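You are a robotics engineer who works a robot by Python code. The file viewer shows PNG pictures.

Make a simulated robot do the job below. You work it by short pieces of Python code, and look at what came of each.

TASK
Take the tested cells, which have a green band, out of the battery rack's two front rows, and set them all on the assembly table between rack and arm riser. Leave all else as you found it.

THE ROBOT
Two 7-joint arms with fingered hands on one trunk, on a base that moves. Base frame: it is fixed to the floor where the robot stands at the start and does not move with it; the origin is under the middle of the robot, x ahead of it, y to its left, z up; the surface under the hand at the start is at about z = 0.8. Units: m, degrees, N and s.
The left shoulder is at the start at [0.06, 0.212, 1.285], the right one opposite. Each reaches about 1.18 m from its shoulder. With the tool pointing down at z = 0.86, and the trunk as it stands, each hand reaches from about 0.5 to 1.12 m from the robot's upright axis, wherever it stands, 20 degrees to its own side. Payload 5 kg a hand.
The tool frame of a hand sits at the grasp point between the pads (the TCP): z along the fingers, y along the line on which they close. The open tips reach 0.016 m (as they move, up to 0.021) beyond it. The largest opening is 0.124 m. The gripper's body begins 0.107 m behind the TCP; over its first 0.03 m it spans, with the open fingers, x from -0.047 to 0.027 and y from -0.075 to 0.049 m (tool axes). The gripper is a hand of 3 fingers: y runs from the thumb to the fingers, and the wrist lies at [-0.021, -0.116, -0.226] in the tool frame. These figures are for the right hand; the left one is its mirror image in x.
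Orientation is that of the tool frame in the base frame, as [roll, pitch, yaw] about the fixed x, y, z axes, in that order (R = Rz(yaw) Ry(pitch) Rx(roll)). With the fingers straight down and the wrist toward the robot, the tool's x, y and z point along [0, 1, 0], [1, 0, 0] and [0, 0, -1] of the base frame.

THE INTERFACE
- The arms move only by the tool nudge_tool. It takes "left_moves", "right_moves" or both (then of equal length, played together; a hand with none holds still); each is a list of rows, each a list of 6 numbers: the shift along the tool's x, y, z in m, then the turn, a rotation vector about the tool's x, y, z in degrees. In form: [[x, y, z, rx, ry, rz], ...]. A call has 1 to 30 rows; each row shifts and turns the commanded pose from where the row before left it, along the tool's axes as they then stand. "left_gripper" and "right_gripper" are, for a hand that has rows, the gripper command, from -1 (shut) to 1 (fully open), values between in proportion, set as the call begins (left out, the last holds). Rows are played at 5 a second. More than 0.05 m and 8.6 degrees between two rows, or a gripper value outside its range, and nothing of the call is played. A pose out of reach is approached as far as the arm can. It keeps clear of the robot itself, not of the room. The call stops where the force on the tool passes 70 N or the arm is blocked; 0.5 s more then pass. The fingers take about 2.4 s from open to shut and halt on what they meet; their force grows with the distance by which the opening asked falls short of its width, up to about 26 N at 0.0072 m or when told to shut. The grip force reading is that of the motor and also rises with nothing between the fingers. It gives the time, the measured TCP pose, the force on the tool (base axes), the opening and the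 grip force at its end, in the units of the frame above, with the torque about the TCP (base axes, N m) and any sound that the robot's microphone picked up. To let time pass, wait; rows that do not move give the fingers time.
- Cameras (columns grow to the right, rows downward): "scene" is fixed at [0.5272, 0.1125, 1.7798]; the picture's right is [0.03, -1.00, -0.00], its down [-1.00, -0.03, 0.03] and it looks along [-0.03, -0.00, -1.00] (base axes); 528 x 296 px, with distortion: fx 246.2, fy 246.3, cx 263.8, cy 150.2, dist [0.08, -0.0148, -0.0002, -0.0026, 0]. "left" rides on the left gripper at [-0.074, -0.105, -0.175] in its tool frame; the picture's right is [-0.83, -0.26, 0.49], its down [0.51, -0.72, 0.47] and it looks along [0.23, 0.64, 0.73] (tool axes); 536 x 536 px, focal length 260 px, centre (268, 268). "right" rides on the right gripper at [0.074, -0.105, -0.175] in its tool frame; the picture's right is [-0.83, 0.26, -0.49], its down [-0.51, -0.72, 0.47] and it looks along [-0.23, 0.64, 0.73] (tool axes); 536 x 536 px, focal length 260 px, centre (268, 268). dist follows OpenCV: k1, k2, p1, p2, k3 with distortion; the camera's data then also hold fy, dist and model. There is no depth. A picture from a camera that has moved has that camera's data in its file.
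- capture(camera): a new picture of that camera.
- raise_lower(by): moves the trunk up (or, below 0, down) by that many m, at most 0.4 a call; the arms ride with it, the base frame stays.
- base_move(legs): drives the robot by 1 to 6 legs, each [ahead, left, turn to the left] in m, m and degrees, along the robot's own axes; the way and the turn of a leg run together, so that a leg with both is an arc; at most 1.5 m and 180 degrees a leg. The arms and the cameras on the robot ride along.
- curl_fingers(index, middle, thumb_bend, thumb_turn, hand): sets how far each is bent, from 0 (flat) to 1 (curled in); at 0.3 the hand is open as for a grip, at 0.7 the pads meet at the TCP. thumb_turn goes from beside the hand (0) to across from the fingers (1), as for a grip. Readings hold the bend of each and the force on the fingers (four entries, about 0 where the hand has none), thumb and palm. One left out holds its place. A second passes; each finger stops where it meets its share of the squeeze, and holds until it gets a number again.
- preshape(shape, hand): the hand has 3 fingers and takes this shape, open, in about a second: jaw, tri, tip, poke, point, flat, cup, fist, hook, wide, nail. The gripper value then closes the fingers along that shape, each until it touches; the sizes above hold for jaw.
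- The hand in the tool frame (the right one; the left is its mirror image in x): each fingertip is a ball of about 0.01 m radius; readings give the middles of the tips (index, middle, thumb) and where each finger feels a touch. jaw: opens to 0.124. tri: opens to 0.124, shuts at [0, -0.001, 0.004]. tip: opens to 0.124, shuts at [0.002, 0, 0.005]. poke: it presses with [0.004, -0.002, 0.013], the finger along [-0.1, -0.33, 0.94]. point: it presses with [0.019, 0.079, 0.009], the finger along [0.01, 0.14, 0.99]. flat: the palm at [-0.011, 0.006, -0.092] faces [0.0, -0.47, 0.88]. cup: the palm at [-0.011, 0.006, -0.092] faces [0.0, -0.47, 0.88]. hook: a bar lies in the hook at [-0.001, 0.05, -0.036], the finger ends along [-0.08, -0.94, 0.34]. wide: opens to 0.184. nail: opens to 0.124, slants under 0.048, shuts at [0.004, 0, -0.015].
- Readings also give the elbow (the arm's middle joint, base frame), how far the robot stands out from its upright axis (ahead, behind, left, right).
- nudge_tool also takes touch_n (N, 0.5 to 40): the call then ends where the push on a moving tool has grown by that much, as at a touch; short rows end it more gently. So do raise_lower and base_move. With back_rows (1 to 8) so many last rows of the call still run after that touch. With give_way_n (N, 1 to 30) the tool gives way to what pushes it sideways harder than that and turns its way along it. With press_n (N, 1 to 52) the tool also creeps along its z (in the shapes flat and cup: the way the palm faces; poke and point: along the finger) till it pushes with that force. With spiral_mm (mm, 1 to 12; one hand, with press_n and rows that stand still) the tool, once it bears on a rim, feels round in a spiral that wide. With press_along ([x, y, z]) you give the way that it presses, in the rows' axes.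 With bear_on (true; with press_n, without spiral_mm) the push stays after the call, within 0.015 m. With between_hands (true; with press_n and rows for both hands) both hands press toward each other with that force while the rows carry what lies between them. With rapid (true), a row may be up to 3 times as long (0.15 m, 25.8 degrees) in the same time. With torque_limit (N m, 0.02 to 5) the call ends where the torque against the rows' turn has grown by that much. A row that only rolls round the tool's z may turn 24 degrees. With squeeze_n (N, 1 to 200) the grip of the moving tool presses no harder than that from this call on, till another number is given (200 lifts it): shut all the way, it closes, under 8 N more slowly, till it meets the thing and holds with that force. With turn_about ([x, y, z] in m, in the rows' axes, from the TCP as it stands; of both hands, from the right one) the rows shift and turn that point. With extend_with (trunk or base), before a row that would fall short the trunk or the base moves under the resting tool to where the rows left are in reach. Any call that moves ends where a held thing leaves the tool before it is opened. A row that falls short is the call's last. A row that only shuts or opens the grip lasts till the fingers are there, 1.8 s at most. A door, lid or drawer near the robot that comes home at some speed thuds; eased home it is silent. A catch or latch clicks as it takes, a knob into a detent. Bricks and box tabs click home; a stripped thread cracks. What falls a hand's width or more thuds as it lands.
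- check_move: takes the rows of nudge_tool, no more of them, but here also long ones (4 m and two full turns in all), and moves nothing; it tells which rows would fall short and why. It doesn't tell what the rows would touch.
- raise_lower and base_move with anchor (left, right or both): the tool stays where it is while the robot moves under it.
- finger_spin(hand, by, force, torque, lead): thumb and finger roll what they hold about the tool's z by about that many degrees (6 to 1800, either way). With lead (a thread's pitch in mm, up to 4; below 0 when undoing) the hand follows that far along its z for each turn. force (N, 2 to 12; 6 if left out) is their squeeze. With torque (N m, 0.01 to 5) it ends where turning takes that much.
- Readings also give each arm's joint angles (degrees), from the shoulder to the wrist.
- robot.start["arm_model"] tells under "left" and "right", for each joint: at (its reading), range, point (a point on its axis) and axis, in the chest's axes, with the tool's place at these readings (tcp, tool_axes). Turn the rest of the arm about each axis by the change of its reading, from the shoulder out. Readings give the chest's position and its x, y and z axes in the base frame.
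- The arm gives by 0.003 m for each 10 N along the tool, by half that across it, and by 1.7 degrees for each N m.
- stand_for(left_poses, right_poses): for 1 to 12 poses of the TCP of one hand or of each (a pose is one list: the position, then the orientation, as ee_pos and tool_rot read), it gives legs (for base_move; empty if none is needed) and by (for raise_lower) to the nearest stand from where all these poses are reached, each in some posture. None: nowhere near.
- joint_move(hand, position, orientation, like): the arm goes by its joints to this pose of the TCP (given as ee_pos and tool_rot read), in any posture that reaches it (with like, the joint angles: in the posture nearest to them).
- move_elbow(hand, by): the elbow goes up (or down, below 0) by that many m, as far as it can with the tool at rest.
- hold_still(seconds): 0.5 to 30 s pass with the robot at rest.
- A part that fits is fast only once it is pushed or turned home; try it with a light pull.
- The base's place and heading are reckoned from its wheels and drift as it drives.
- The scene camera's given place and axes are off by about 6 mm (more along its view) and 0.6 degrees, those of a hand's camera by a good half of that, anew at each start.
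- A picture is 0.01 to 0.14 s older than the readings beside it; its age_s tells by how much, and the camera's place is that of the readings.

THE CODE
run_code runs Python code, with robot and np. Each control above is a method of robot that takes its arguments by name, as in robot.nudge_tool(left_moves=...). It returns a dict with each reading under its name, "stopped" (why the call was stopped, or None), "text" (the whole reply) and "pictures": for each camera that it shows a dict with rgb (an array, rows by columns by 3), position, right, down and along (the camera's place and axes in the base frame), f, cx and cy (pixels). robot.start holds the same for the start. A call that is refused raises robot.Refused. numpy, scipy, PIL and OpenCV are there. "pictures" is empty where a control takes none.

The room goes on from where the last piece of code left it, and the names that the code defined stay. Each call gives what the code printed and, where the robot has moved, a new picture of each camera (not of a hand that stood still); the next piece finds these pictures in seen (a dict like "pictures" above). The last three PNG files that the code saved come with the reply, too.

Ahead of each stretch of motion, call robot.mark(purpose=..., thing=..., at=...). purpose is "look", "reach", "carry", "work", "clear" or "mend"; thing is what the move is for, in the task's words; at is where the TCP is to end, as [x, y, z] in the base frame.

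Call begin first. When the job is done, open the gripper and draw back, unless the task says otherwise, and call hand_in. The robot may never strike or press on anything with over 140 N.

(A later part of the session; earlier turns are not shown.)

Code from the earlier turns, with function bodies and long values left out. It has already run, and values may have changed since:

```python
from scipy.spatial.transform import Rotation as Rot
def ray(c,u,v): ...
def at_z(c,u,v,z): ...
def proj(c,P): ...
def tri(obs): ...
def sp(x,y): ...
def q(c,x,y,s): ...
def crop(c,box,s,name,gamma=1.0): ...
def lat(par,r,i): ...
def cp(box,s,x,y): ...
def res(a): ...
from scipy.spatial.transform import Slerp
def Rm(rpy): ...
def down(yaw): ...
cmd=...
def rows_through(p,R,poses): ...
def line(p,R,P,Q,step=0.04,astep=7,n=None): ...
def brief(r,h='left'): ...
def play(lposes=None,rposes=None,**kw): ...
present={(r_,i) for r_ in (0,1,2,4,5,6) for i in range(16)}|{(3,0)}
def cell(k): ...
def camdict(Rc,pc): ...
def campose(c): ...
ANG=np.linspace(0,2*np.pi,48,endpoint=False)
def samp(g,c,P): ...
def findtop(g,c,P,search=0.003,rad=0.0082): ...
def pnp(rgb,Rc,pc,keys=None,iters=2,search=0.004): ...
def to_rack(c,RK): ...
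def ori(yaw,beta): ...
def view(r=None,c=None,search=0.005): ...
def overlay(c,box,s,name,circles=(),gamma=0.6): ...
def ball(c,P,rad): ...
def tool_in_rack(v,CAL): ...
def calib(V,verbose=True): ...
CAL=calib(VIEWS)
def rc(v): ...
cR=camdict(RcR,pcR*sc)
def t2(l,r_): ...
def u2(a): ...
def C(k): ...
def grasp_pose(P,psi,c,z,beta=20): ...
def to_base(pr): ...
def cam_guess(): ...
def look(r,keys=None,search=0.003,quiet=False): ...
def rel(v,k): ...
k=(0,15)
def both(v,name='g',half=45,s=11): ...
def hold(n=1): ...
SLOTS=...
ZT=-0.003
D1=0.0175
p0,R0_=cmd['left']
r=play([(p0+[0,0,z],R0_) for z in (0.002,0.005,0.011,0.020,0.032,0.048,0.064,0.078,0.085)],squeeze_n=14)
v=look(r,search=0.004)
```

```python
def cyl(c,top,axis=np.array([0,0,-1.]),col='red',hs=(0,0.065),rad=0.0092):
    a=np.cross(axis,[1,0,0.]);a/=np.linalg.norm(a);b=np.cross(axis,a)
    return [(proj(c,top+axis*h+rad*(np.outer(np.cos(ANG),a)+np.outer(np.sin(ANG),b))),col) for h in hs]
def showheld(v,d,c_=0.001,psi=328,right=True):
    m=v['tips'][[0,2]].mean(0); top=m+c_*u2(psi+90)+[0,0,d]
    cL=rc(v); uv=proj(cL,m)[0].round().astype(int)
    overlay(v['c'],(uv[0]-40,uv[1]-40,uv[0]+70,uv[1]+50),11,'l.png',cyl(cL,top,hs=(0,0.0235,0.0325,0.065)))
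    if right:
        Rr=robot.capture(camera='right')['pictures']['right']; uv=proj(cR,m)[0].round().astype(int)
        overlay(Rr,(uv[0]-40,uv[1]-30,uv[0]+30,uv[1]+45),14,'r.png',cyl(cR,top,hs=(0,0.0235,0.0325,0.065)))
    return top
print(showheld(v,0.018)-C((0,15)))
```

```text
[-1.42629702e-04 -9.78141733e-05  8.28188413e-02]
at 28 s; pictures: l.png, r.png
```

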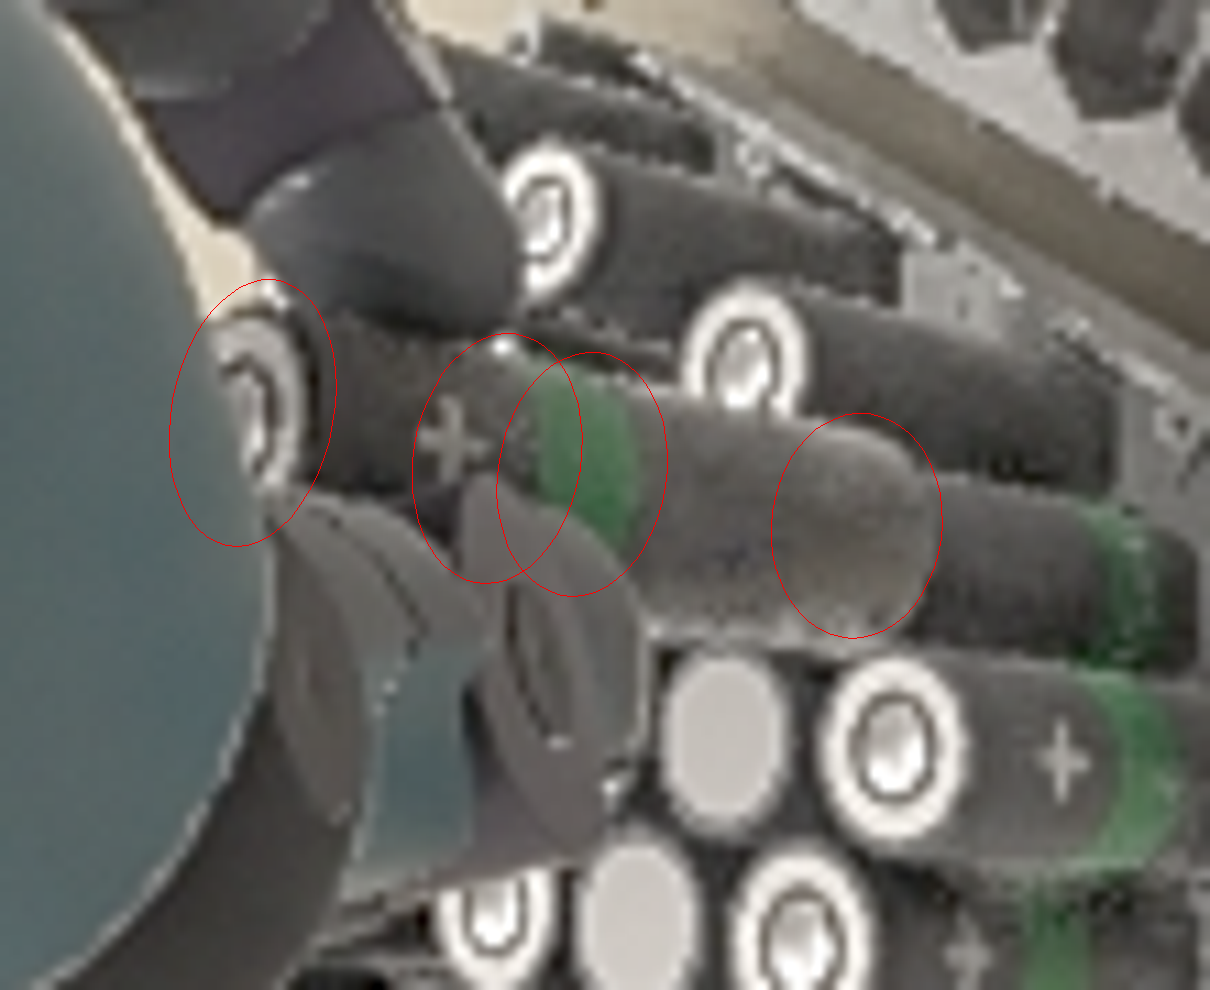

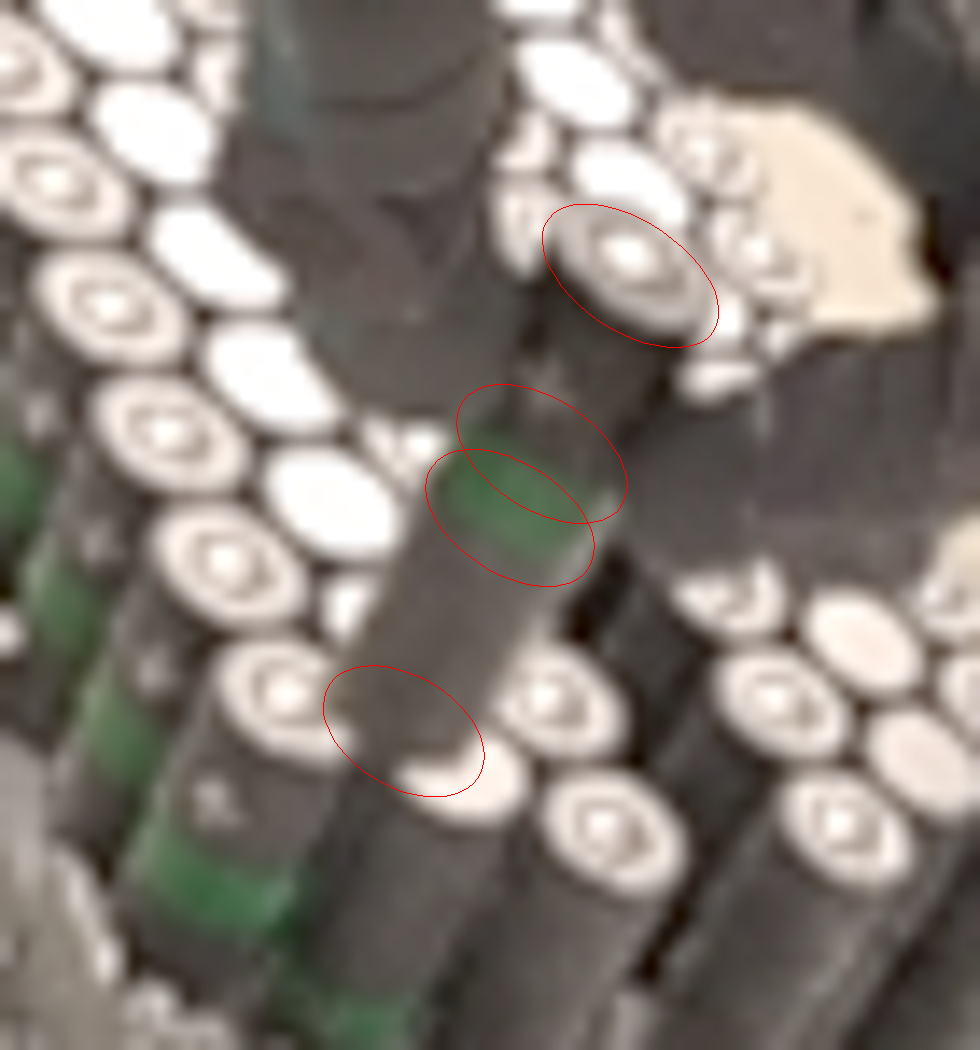

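```python
def path(pts,step=0.045,astep=7.5,ease=True):
    """smooth path from the commanded pose through rack-independent base poses"""
    from scipy.interpolate import PchipInterpolator
    P=np.array([cmd['left'][0]]+[a for a,b in pts]); Rs=Rot.concatenate([cmd['left'][1]]+[b for a,b in pts])
    seg=np.maximum(np.linalg.norm(np.diff(P,axis=0),axis=1)/step,np.degrees((Rs[:-1].inv()*Rs[1:]).magnitude())/astep)+1e-6
    s=np.r_[0,np.cumsum(seg)]; f=PchipInterpolator(s,P); sl=Slerp(s,Rs)
    n=max(2,int(np.ceil(s[-1]*(1.25 if ease else 1.05))))
    while True:
        t=np.arange(1,n+1)/n
        if ease: t=0.55*t+0.45*(3*t**2-2*t**3)
        out=[(f(x*s[-1]),sl(min(x*s[-1],s[-1]))) for x in t]
        rw=np.array(rows_through(*cmd['left'],out))
        if np.linalg.norm(rw[:,:3],axis=1).max()<0.0495 and np.linalg.norm(rw[:,3:],axis=1).max()<8.5: return out
        n+=1
S=SLOTS[0]; d=0.0185
g=lambda P,psi,z: to_base(grasp_pose(P,psi,0.0005,z))
r=play(path([g(S+[-0.04,-0.04,0],292,0.066),g(S+[-0.006,-0.004,0],286,0.035),g(S,285,ZT-d+0.006)],step=0.04)); brief(r)
v=look(r,search=0.004); print((v['tips'][[0,2]].mean(0)*1e3).round(1)); showheld(v,d,psi=285)
```

```text
t 31.2 stop None pos [0.6498, 0.2478, 0.8583] [-179.9, -20.1, 18.7] F [0.7, 0.0, -0.3] w 0.015 gf 14.7 ff [11.2, 0.0, 0.1, 0.0, 11.0, 0.0] tips [[-0.0035, 0.0162, 0.0039], [0.0121, -0.0017, -0.0713], [-0.0012, -0.0164, 0.0027]]
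    left_touch [[-0.0013, 0.0096, 0.0054], None, [-0.0012, -0.008, 0.004]]
 view n 15 err 0.29 cmd-true mm [ 0.   1.3 -1.7] rot [ 0.39 -0.28  0.26]
[259.8 -44.4 -13.9]
at 31 s; pictures: scene, left, l.png, r.png
```

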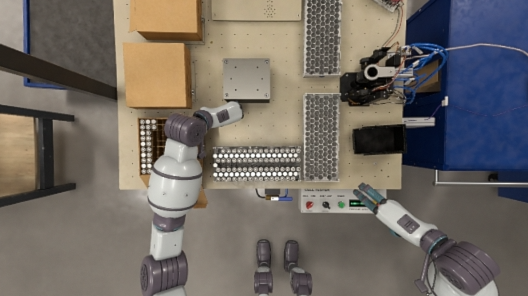

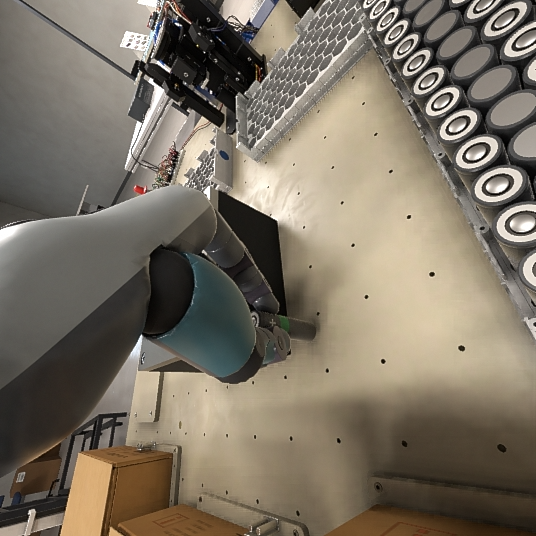

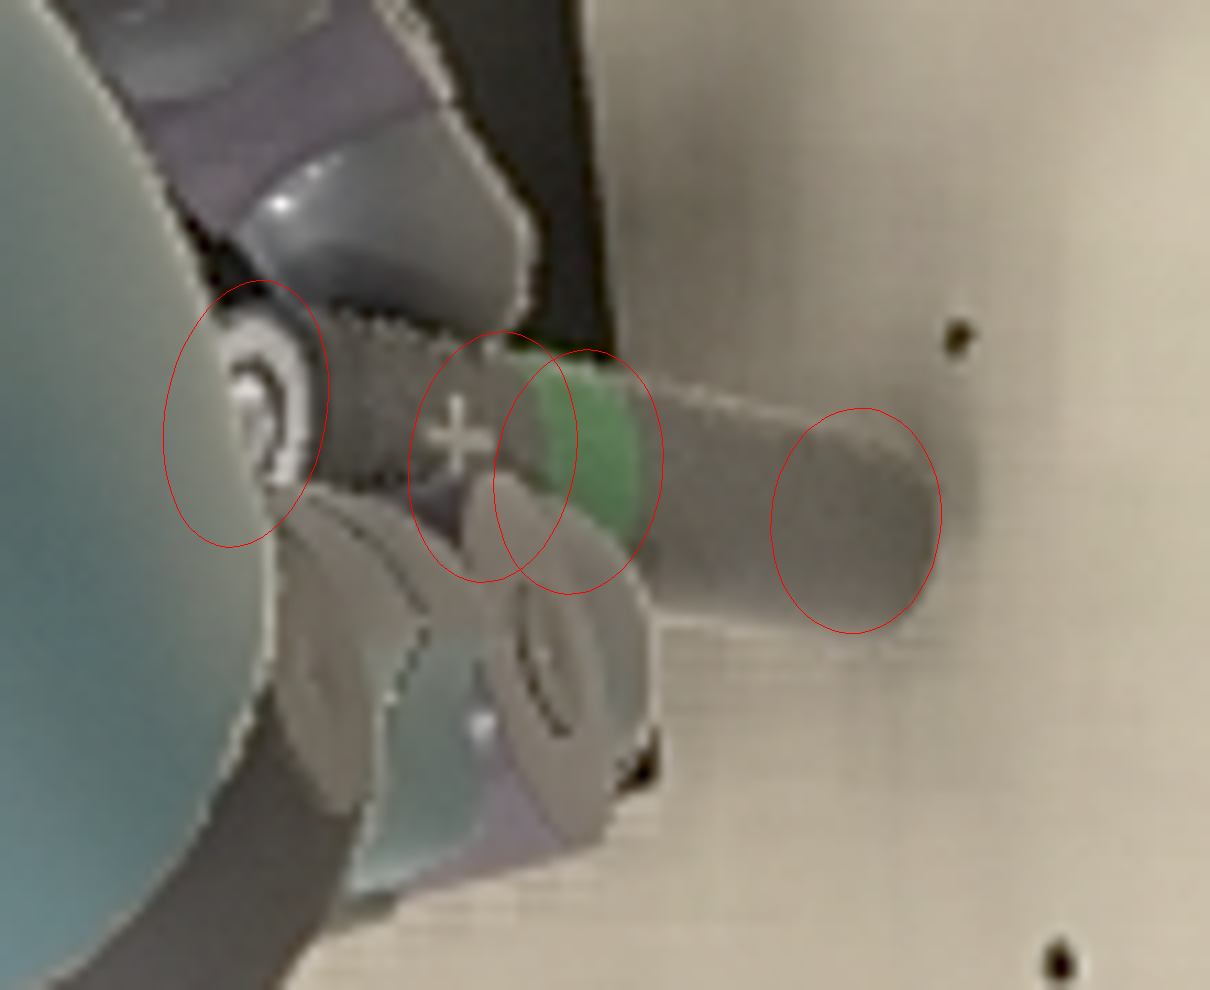

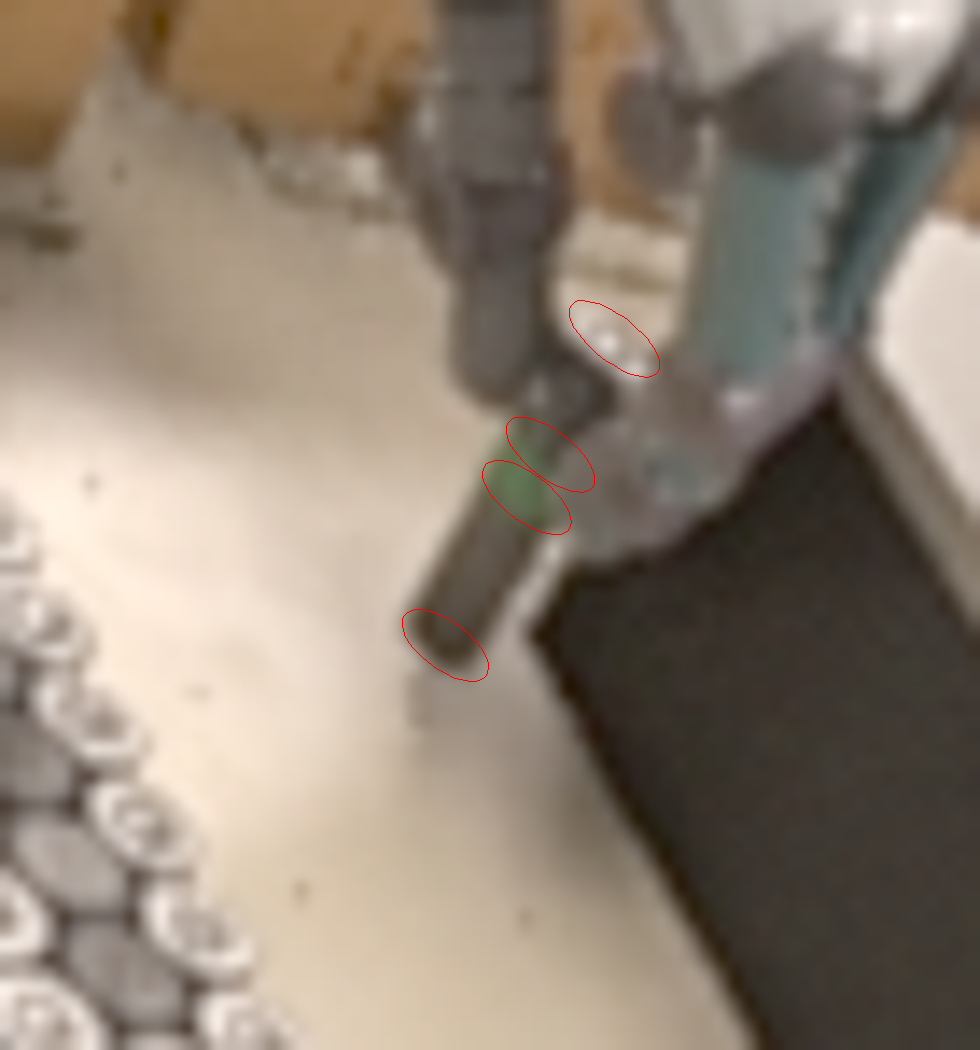

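```python
p0,R0_=cmd['left']
r=play([(p0-[0,0,z],R0_) for z in (0.003,0.005,0.0065,0.008,0.0095,0.011)],touch_n=2); brief(r); print(p0)
v=look(r,search=0.004); print((v['tips'][[0,2]].mean(0)*1e3).round(1)); showheld(v,d,psi=285)
```

```text
t 32.9 stop stopped in row 6 (left hand): the force on the tool changed by as much as was asked; the commanded pose now lies on the row's line, as far along as the tool got pos [0.6494, 0.2465, 0.8534] [-179.9, -20.1, 18.7] F [0.1, 0.3, -0.2] w 0.015 gf 14.3 ff [11.4, 0.0, 0.0, 0.0, 11.3, 0.0] tips [[-0.0035, 0.0162, 0.0039], [0.0121, -0.0017, -0.0713], [-0.0012, -0.0164, 0.0027]]
    left_touch [[-0.0022, 0.0104, 0.005], None, [-0.001, -0.0078, 0.0035]]
[0.65124744 0.24638074 0.85957312]
 view n 12 err 0.14 cmd-true mm [-1.6  1.1 -5.4] rot [ 0.37 -1.33  0.2 ]
[259.7 -44.1 -16.4]
at 33 s; pictures: scene, left, l.png, r.png
```

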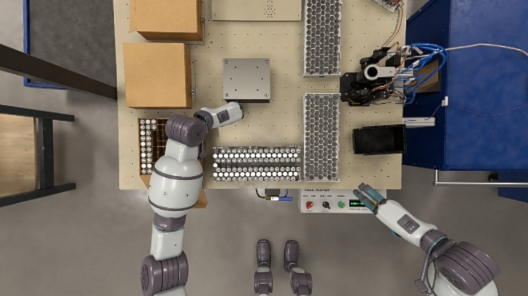

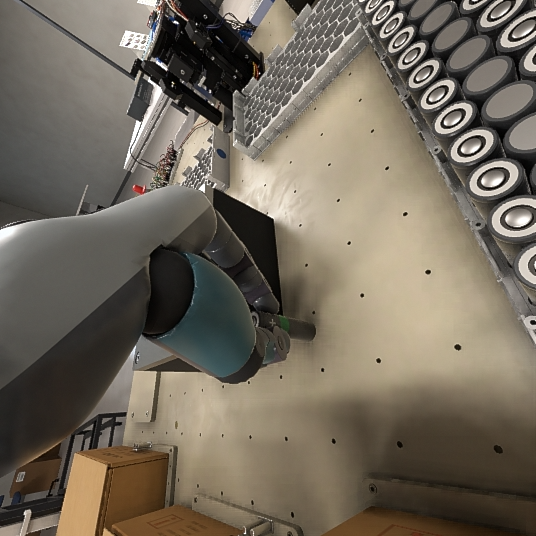

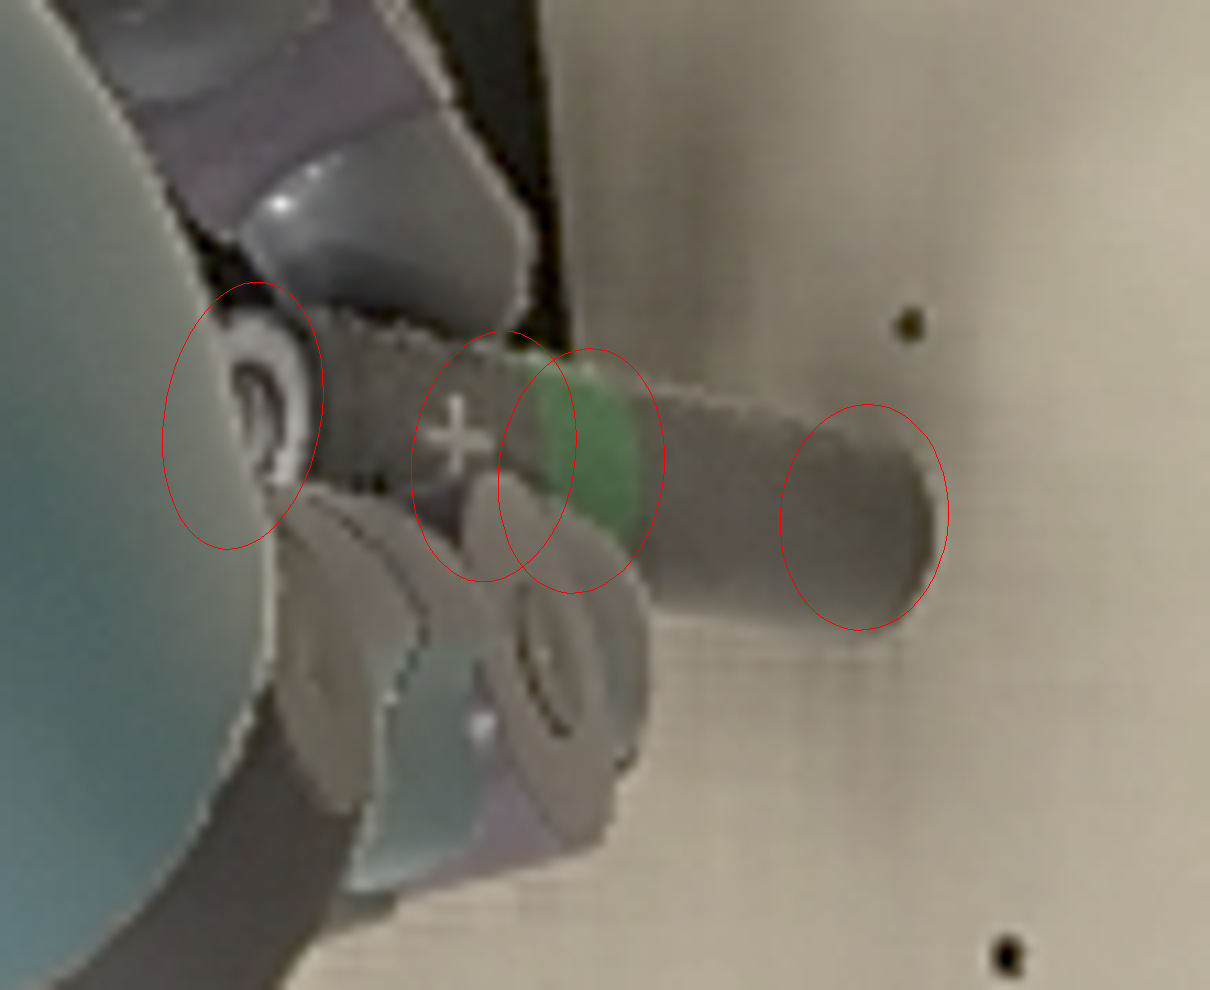

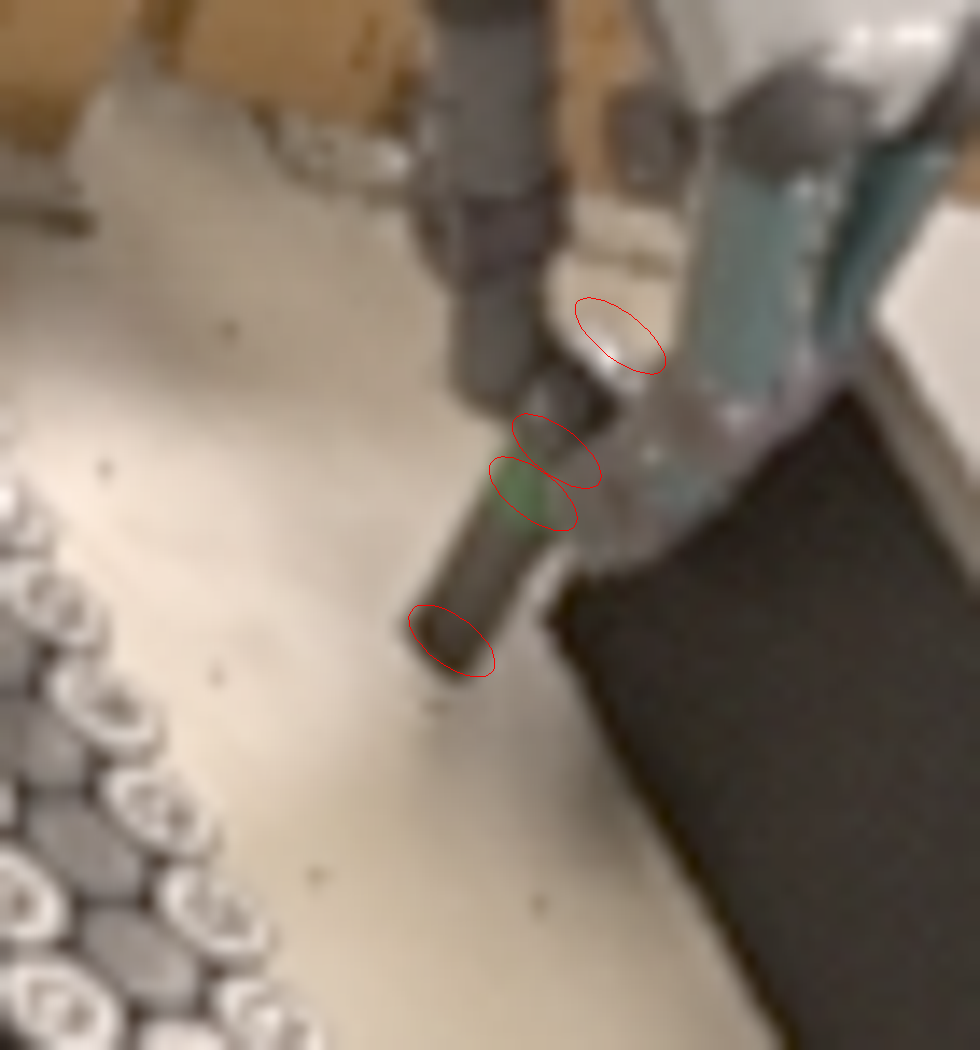

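```python
cmd['left']=[np.array([p0[0],p0[1],0.8540]),R0_]
robot.mark(purpose="clear",thing="tested cell",at=(cmd['left'][0]+[0,0,0.04]).round(4).tolist())
r=play(hold(1),left_gripper=-0.58); brief(r)
p0,R0_=cmd['left']
r=play([(p0+[0,0,z]+CAL[2].apply(u2(195))*s,R0_) for z,s in ((0.006,0.001),(0.018,0.004),(0.034,0.012),(0.05,0.03))]); brief(r)
Rr=robot.capture(camera='right')['pictures']['right']; uv=proj(cR,S)[0].round().astype(int)
overlay(Rr,(uv[0]-40,uv[1]-30,uv[0]+30,uv[1]+45),14,'r.png',cyl(cR,S+[0,0,ZT],rad=0.009))
```

```text
t 34.4 stop None pos [0.6489, 0.2478, 0.853] [-179.9, -20.1, 18.7] F [0.7, -0.6, 0.0] w 0.0266 gf 0.1 ff [0.1, 0.0, 0.1, 0.0, 0.0, 0.0] tips [[-0.0022, 0.0215, 0.0055], [0.0112, -0.0052, -0.0588], [0.0001, -0.0231, 0.0027]]
    left_mean force [-0.05, -0.16, 0.45]
    right_mean force [0.16, -0.14, 0.15]
t 35.8 stop None pos [0.6211, 0.2385, 0.903] [-179.9, -20.3, 18.8] F [0.2, -0.1, -0.8] w 0.0273 gf 0.1 ff [0.0, 0.0, 0.1, 0.1, 0.1, 0.0] tips [[-0.0022, 0.0215, 0.0055], [0.0117, -0.0041, -0.0575], [0.0006, -0.0244, 0.0033]]
at 36 s; pictures: scene, left, r.png
```

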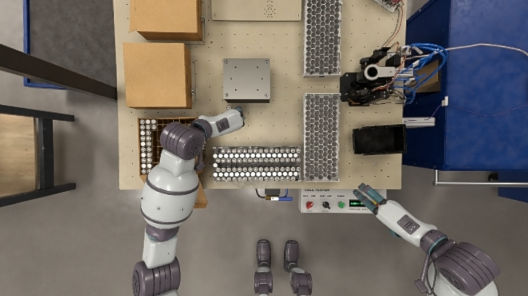

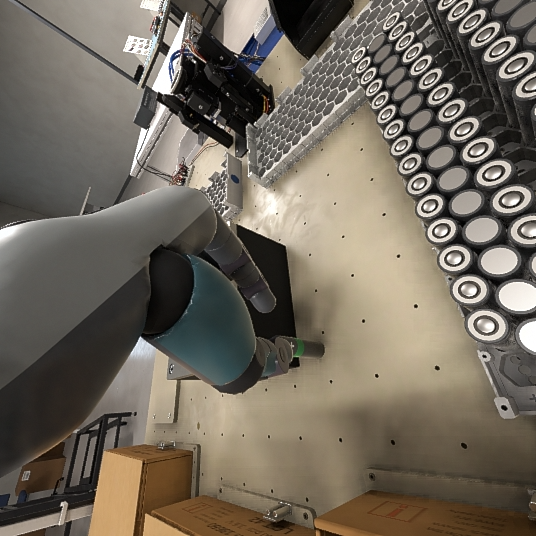

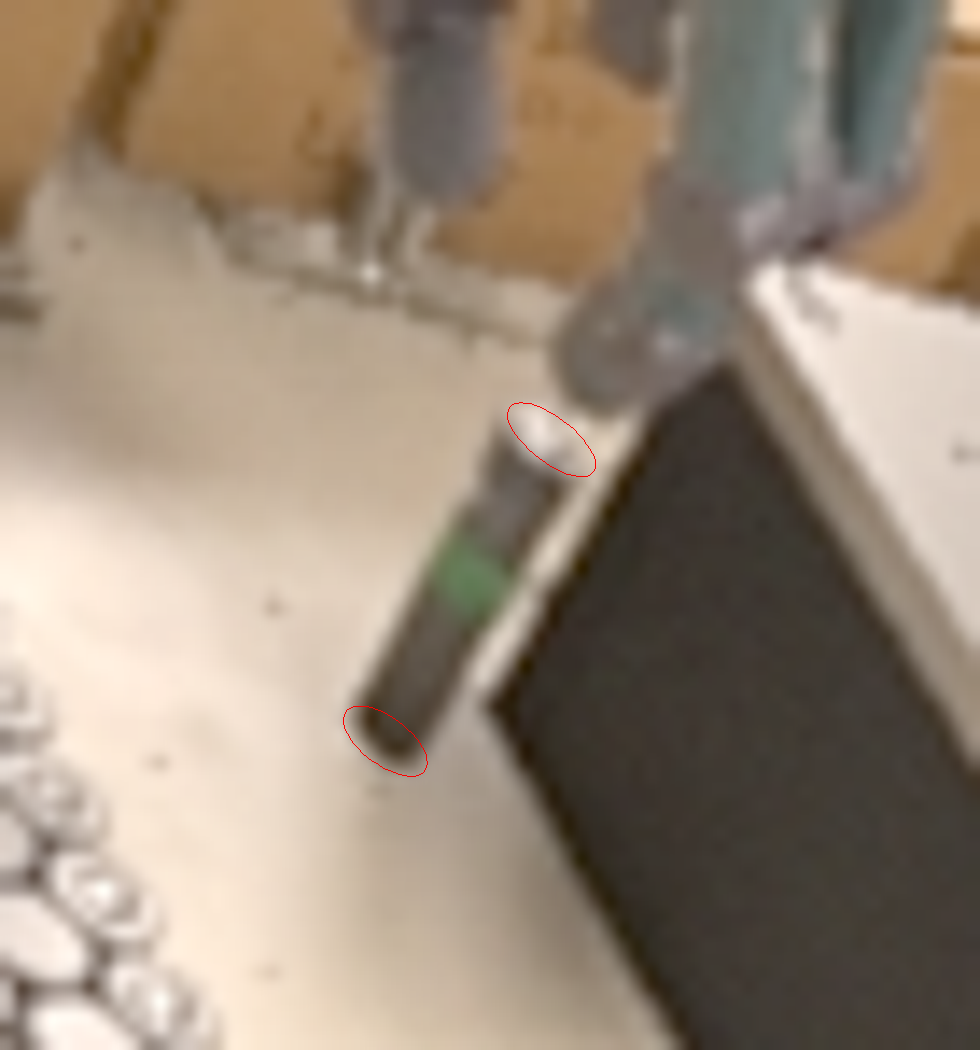

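```python
TIPMID=np.array([-0.0012,0.001,0.004])
def grasp_pose(P,psi,c,z,beta=20,roll=-3.5):
    R=ori(psi+90+2.2,beta)*Rot.from_euler('x',roll,degrees=True); m=np.array([P[0],P[1],z])+c*u2(psi-90)
    return m-R.apply(TIPMID),R
G=lambda P,psi,c,z,**kw: to_base(grasp_pose(P,psi,c,z,**kw))
def uw(v,k,psi=302):
    d=v['tips'][[0,2]]-C(k)
    return ' | '.join(f"{n}: u {x@u2(psi+90)*1e3:.1f} w {x@u2(psi+180)*1e3:.1f} z {x[2]*1e3:.1f}" for n,x in zip(('index','thumb'),d))
placed=[SLOTS[0]]
k=(0,14)
robot.mark(purpose="reach",thing="tested cell",at=G(C(k),302,0.005,-0.008)[0].round(4).tolist())
r=play(path([G(C(k)+[0.05,0.05,0],299,0.008,0.04),G(C(k),302,0.0095,0.013)]),left_gripper=-0.70); brief(r)
v=look(r); print(uw(v,k)); OFF=v['off'].copy()
r=play(line(*cmd['left'],*G(C(k),302,0.0095,-0.008),step=0.006),touch_n=3); brief(r)
v=look(r); print(uw(v,k)); both(v);
```

```text
t 38.3 stop None pos [0.3891, 0.0002, 0.8868] [176.5, -20.2, 35.7] F [0.4, -0.1, 0.1] w 0.0176 gf 0.2 ff [0.0, 0.0, 0.0, 0.0, 0.0, 0.0] tips [[-0.0033, 0.0189, 0.0062], [0.0133, -0.0042, -0.0566], [0.0001, -0.0197, 0.0036]]
 view n 32 err 0.22 cmd-true mm [-0.   0.1  0.4] rot [ 0.14 -0.08 -0.05]
index: u -10.9 w -18.2 z 10.5 | thumb: u -9.2 w 20.6 z 12.0
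t 39.5 stop None pos [0.3893, 0.0008, 0.8663] [176.6, -20.2, 35.8] F [0.1, -0.1, -0.1] w 0.0176 gf 0.1 ff [0.0, 0.1, 0.0, 0.1, 0.1, 0.1] tips [[-0.0033, 0.0189, 0.0062], [0.0133, -0.0042, -0.0566], [0.0001, -0.0197, 0.0036]]
 view n 31 err 0.14 cmd-true mm [-0.8 -0.4  0.6] rot [ 0.14 -0.   -0.03]
index: u -9.5 w -18.1 z -10.0 | thumb: u -7.8 w 20.7 z -8.6
at 40 s; pictures: scene, left, l.png, r.png
```

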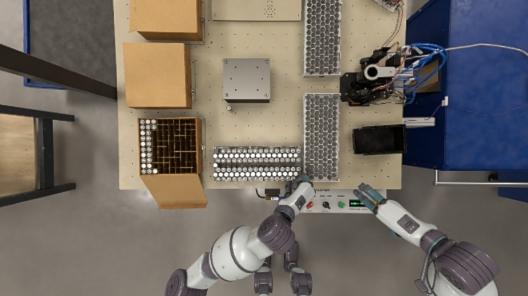

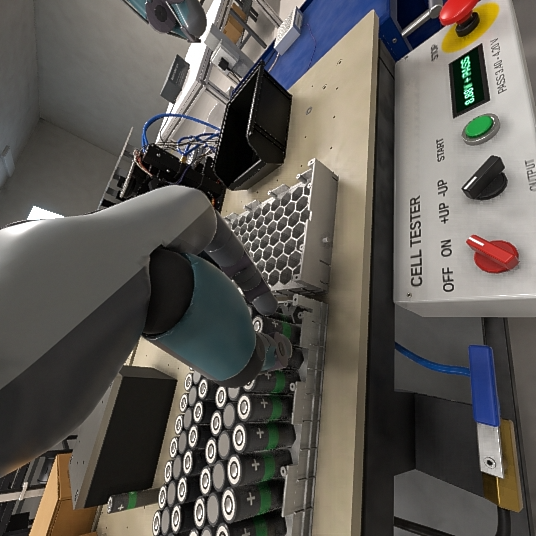

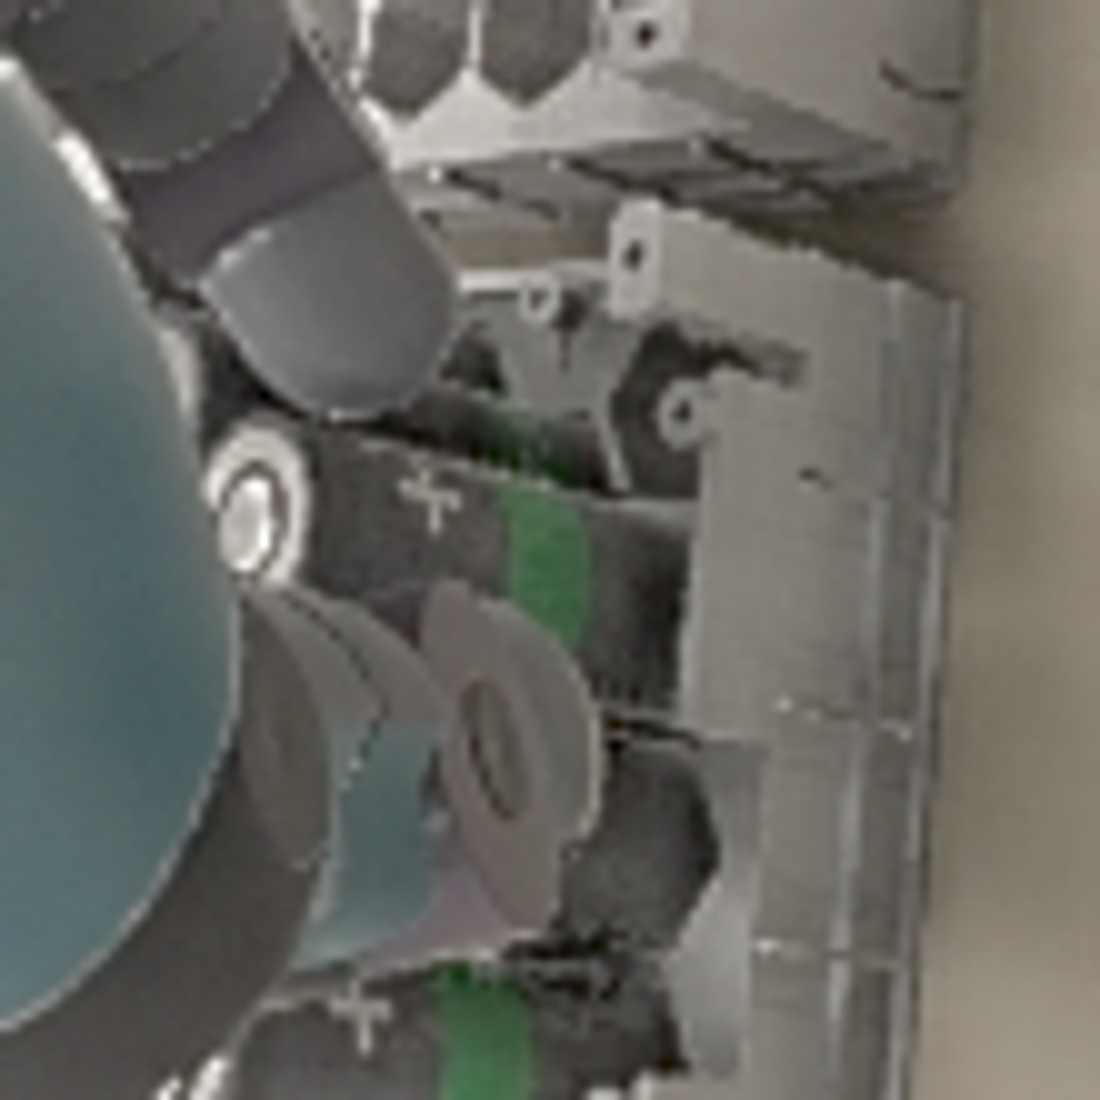

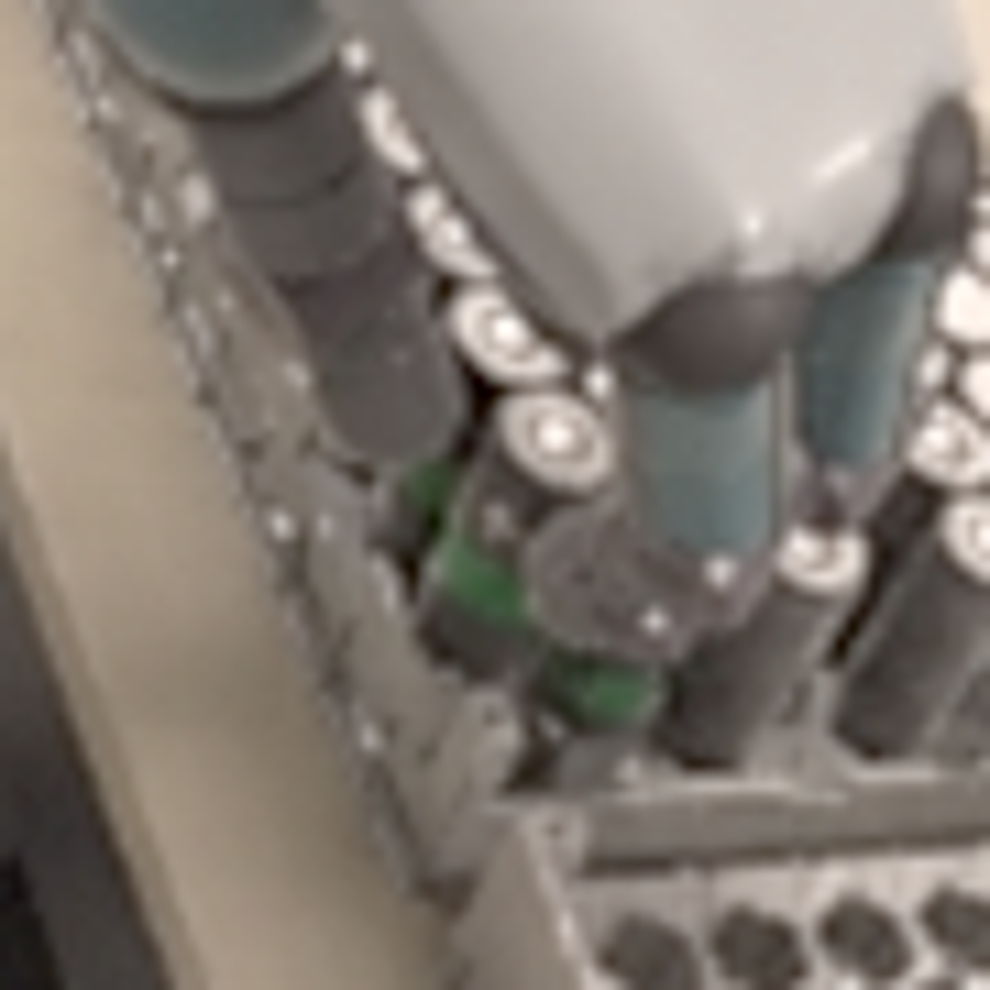

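```python
for c_ in (0.007,0.005,0.003,0.001):
    r=play([G(C(k),302,c_,-0.008)]*3); 
    v=look(r,quiet=True); F=CAL[2].inv().apply(r['left_mean force'])
    print(c_,uw(v,k),'Fu',round(F@u2(32),1),'Fw',round(F@u2(122),1),'Fz',round(F[2],1),r['left_finger forces'],r.get('left_touch'),r['left_fingertips'])
    if np.linalg.norm(F)>5: break
both(v);
```

```text
0.007 index: u -8.1 w -17.8 z -9.9 | thumb: u -6.4 w 20.9 z -8.5 Fu -0.0 Fw 0.2 Fz -0.3 [0.3, 0.1, 0.0, 0.0, 0.1, 0.0] [[0.0048, 0.021, 0.0158], None, None] [[-0.0033, 0.0189, 0.0062], [0.0133, -0.0042, -0.0566], [0.0001, -0.0197, 0.0036]]
0.005 index: u -6.1 w -18.5 z -8.6 | thumb: u -5.5 w 20.0 z -8.8 Fu -4.4 Fw -0.1 Fz -0.7 [5.2, 0.0, 0.1, 0.0, 0.0, 0.0] [[0.0048, 0.0207, 0.0147], None, None] [[-0.0018, 0.0187, 0.005], [0.0133, -0.0042, -0.0566], [0.0001, -0.0197, 0.0036]]
0.003 index: u -5.6 w -19.1 z -9.2 | thumb: u -5.0 w 20.2 z -8.9 Fu -7.3 Fw -1.6 Fz 0.5 [7.0, 0.0, 0.0, 0.1, 0.2, 0.0] [[0.0051, 0.0207, 0.0139], None, None] [[-0.0019, 0.0195, 0.0056], [0.0133, -0.0042, -0.0566], [0.0001, -0.0197, 0.0036]]
at 43 s; pictures: scene, left, l.png, r.png
```

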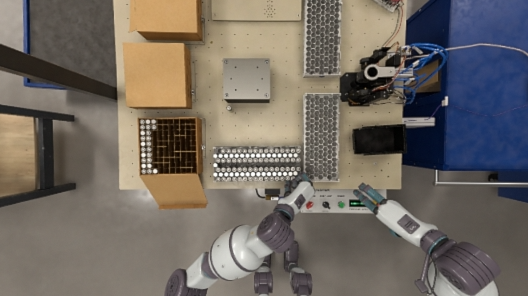

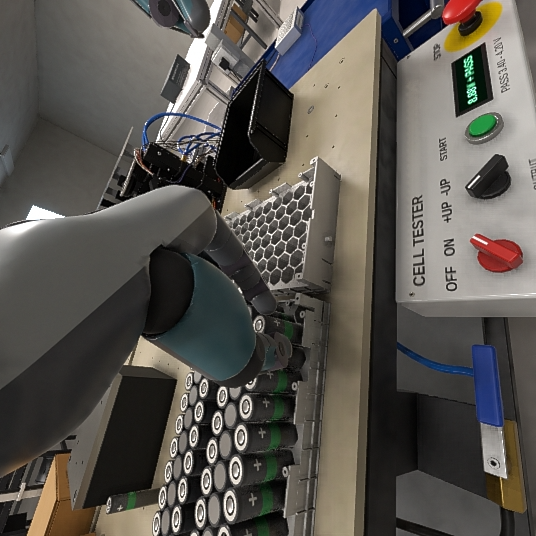

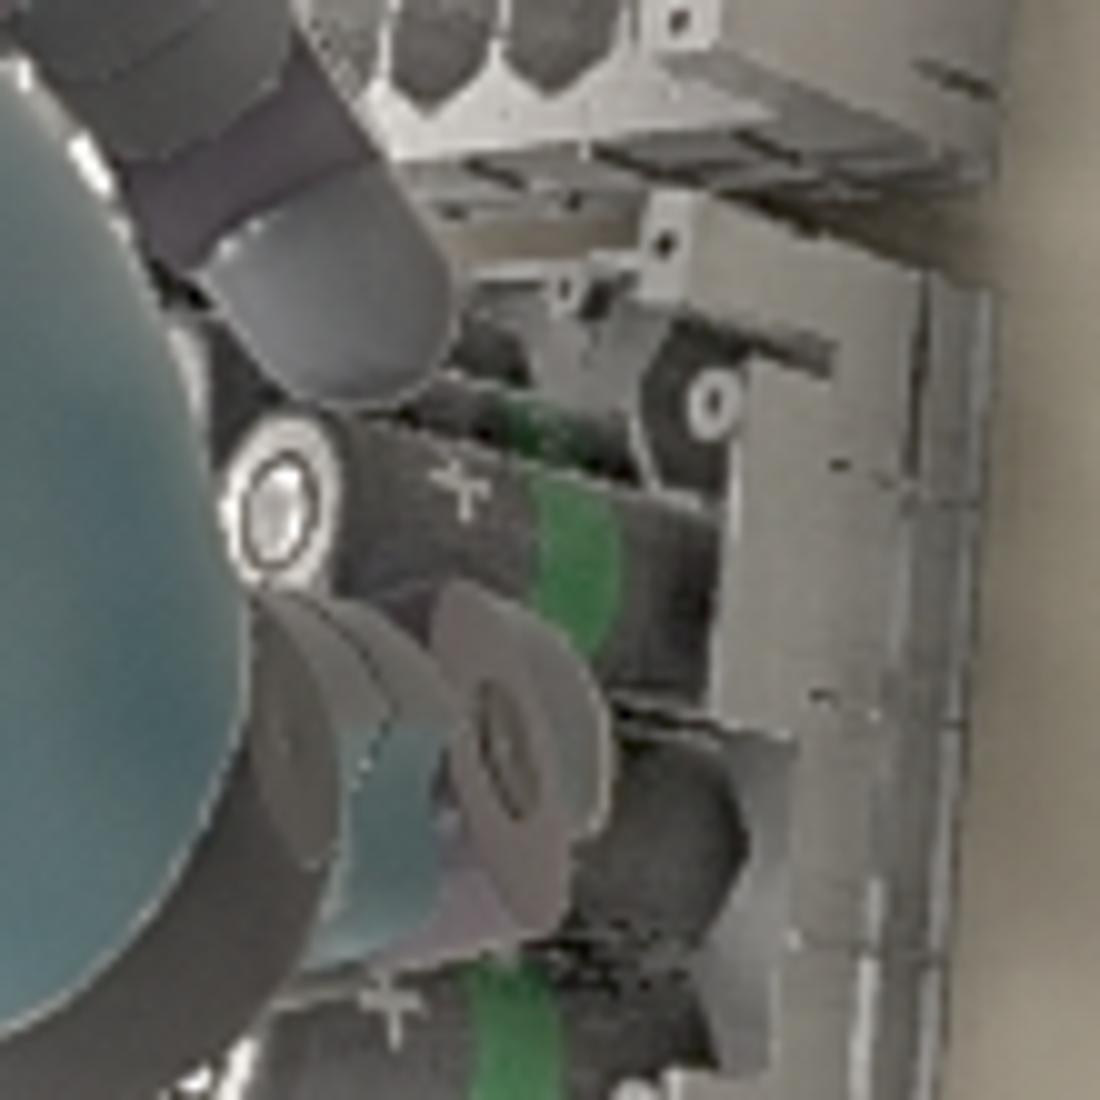

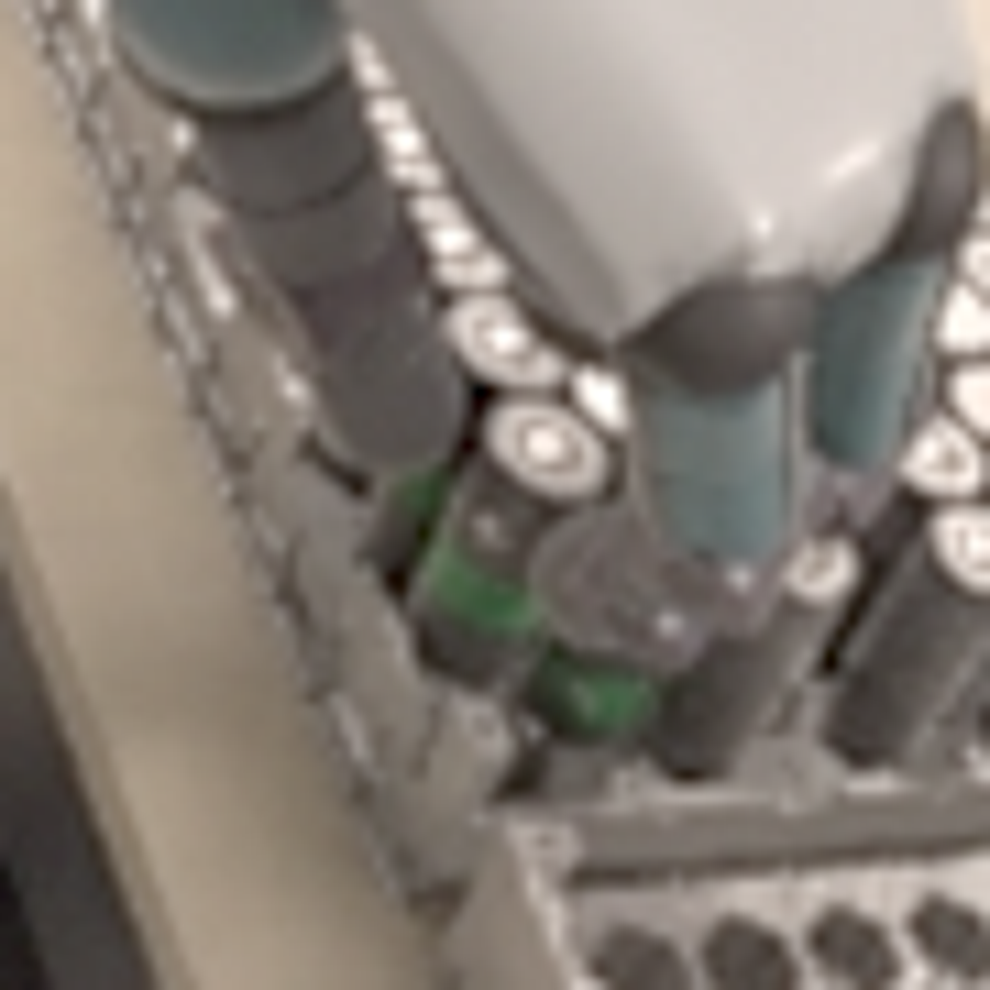

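```python
def rep(r,v,k,tag=''):
    F=CAL[2].inv().apply(r.get('left_mean force',r['left_ft_force']))
    print(tag,uw(v,k),'| Fu',round(F@u2(32),1),'Fw',round(F@u2(122),1),'Fz',round(F[2],1),'| ff',r['left_finger forces'][0],r['left_finger forces'][4],'w',r['left_width'],'touch',r.get('left_touch'),'tips',r['left_fingertips'][0],r['left_fingertips'][2], r['stopped'] or '')
P1=G(C(k),302,0.005,-0.0065,beta=2)
r=play(line(*cmd['left'],*P1,n=4)+[P1]*2); v=look(r); rep(r,v,k)
for c_ in (0.003,0.001):
    r=play([G(C(k),302,c_,-0.0065,beta=2)]*3); v=look(r,quiet=True); rep(r,v,k,c_)
    if np.linalg.norm(r['left_mean force'])>6: break
both(v);
```

```text
view n 29 err 0.37 cmd-true mm [0.9 0.1 0.5] rot [ 0.11 -0.17  0.06]
 index: u -6.3 w -17.7 z -6.5 | thumb: u -5.3 w 21.2 z -7.5 | Fu -1.8 Fw -1.0 Fz 0.1 | ff 1.1 0.4 w 0.0185 touch [[0.0059, 0.0182, 0.0063], None, [0.0088, -0.0166, 0.0058]] tips [-0.0024, 0.0192, 0.0049] [0.0001, -0.0197, 0.0036] 
0.003 index: u -5.7 w -18.0 z -6.5 | thumb: u -4.7 w 20.9 z -7.4 | Fu -3.8 Fw -0.0 Fz 0.1 | ff 3.1 1.2 w 0.0184 touch [[0.0062, 0.0178, 0.0058], None, [0.0089, -0.0156, 0.0047]] tips [-0.0024, 0.0192, 0.0049] [0.0001, -0.0197, 0.0036] 
0.001 index: u -5.7 w -17.3 z -6.5 | thumb: u -4.1 w 20.7 z -7.5 | Fu -7.4 Fw -0.4 Fz -0.5 | ff 6.6 1.6 w 0.0183 touch [[0.0047, 0.0189, 0.009], None, [0.0076, -0.0174, 0.0043]] tips [-0.0028, 0.0182, 0.0047] [0.0001, -0.0197, 0.0036]
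at 46 s; pictures: scene, left, l.png, r.png
```

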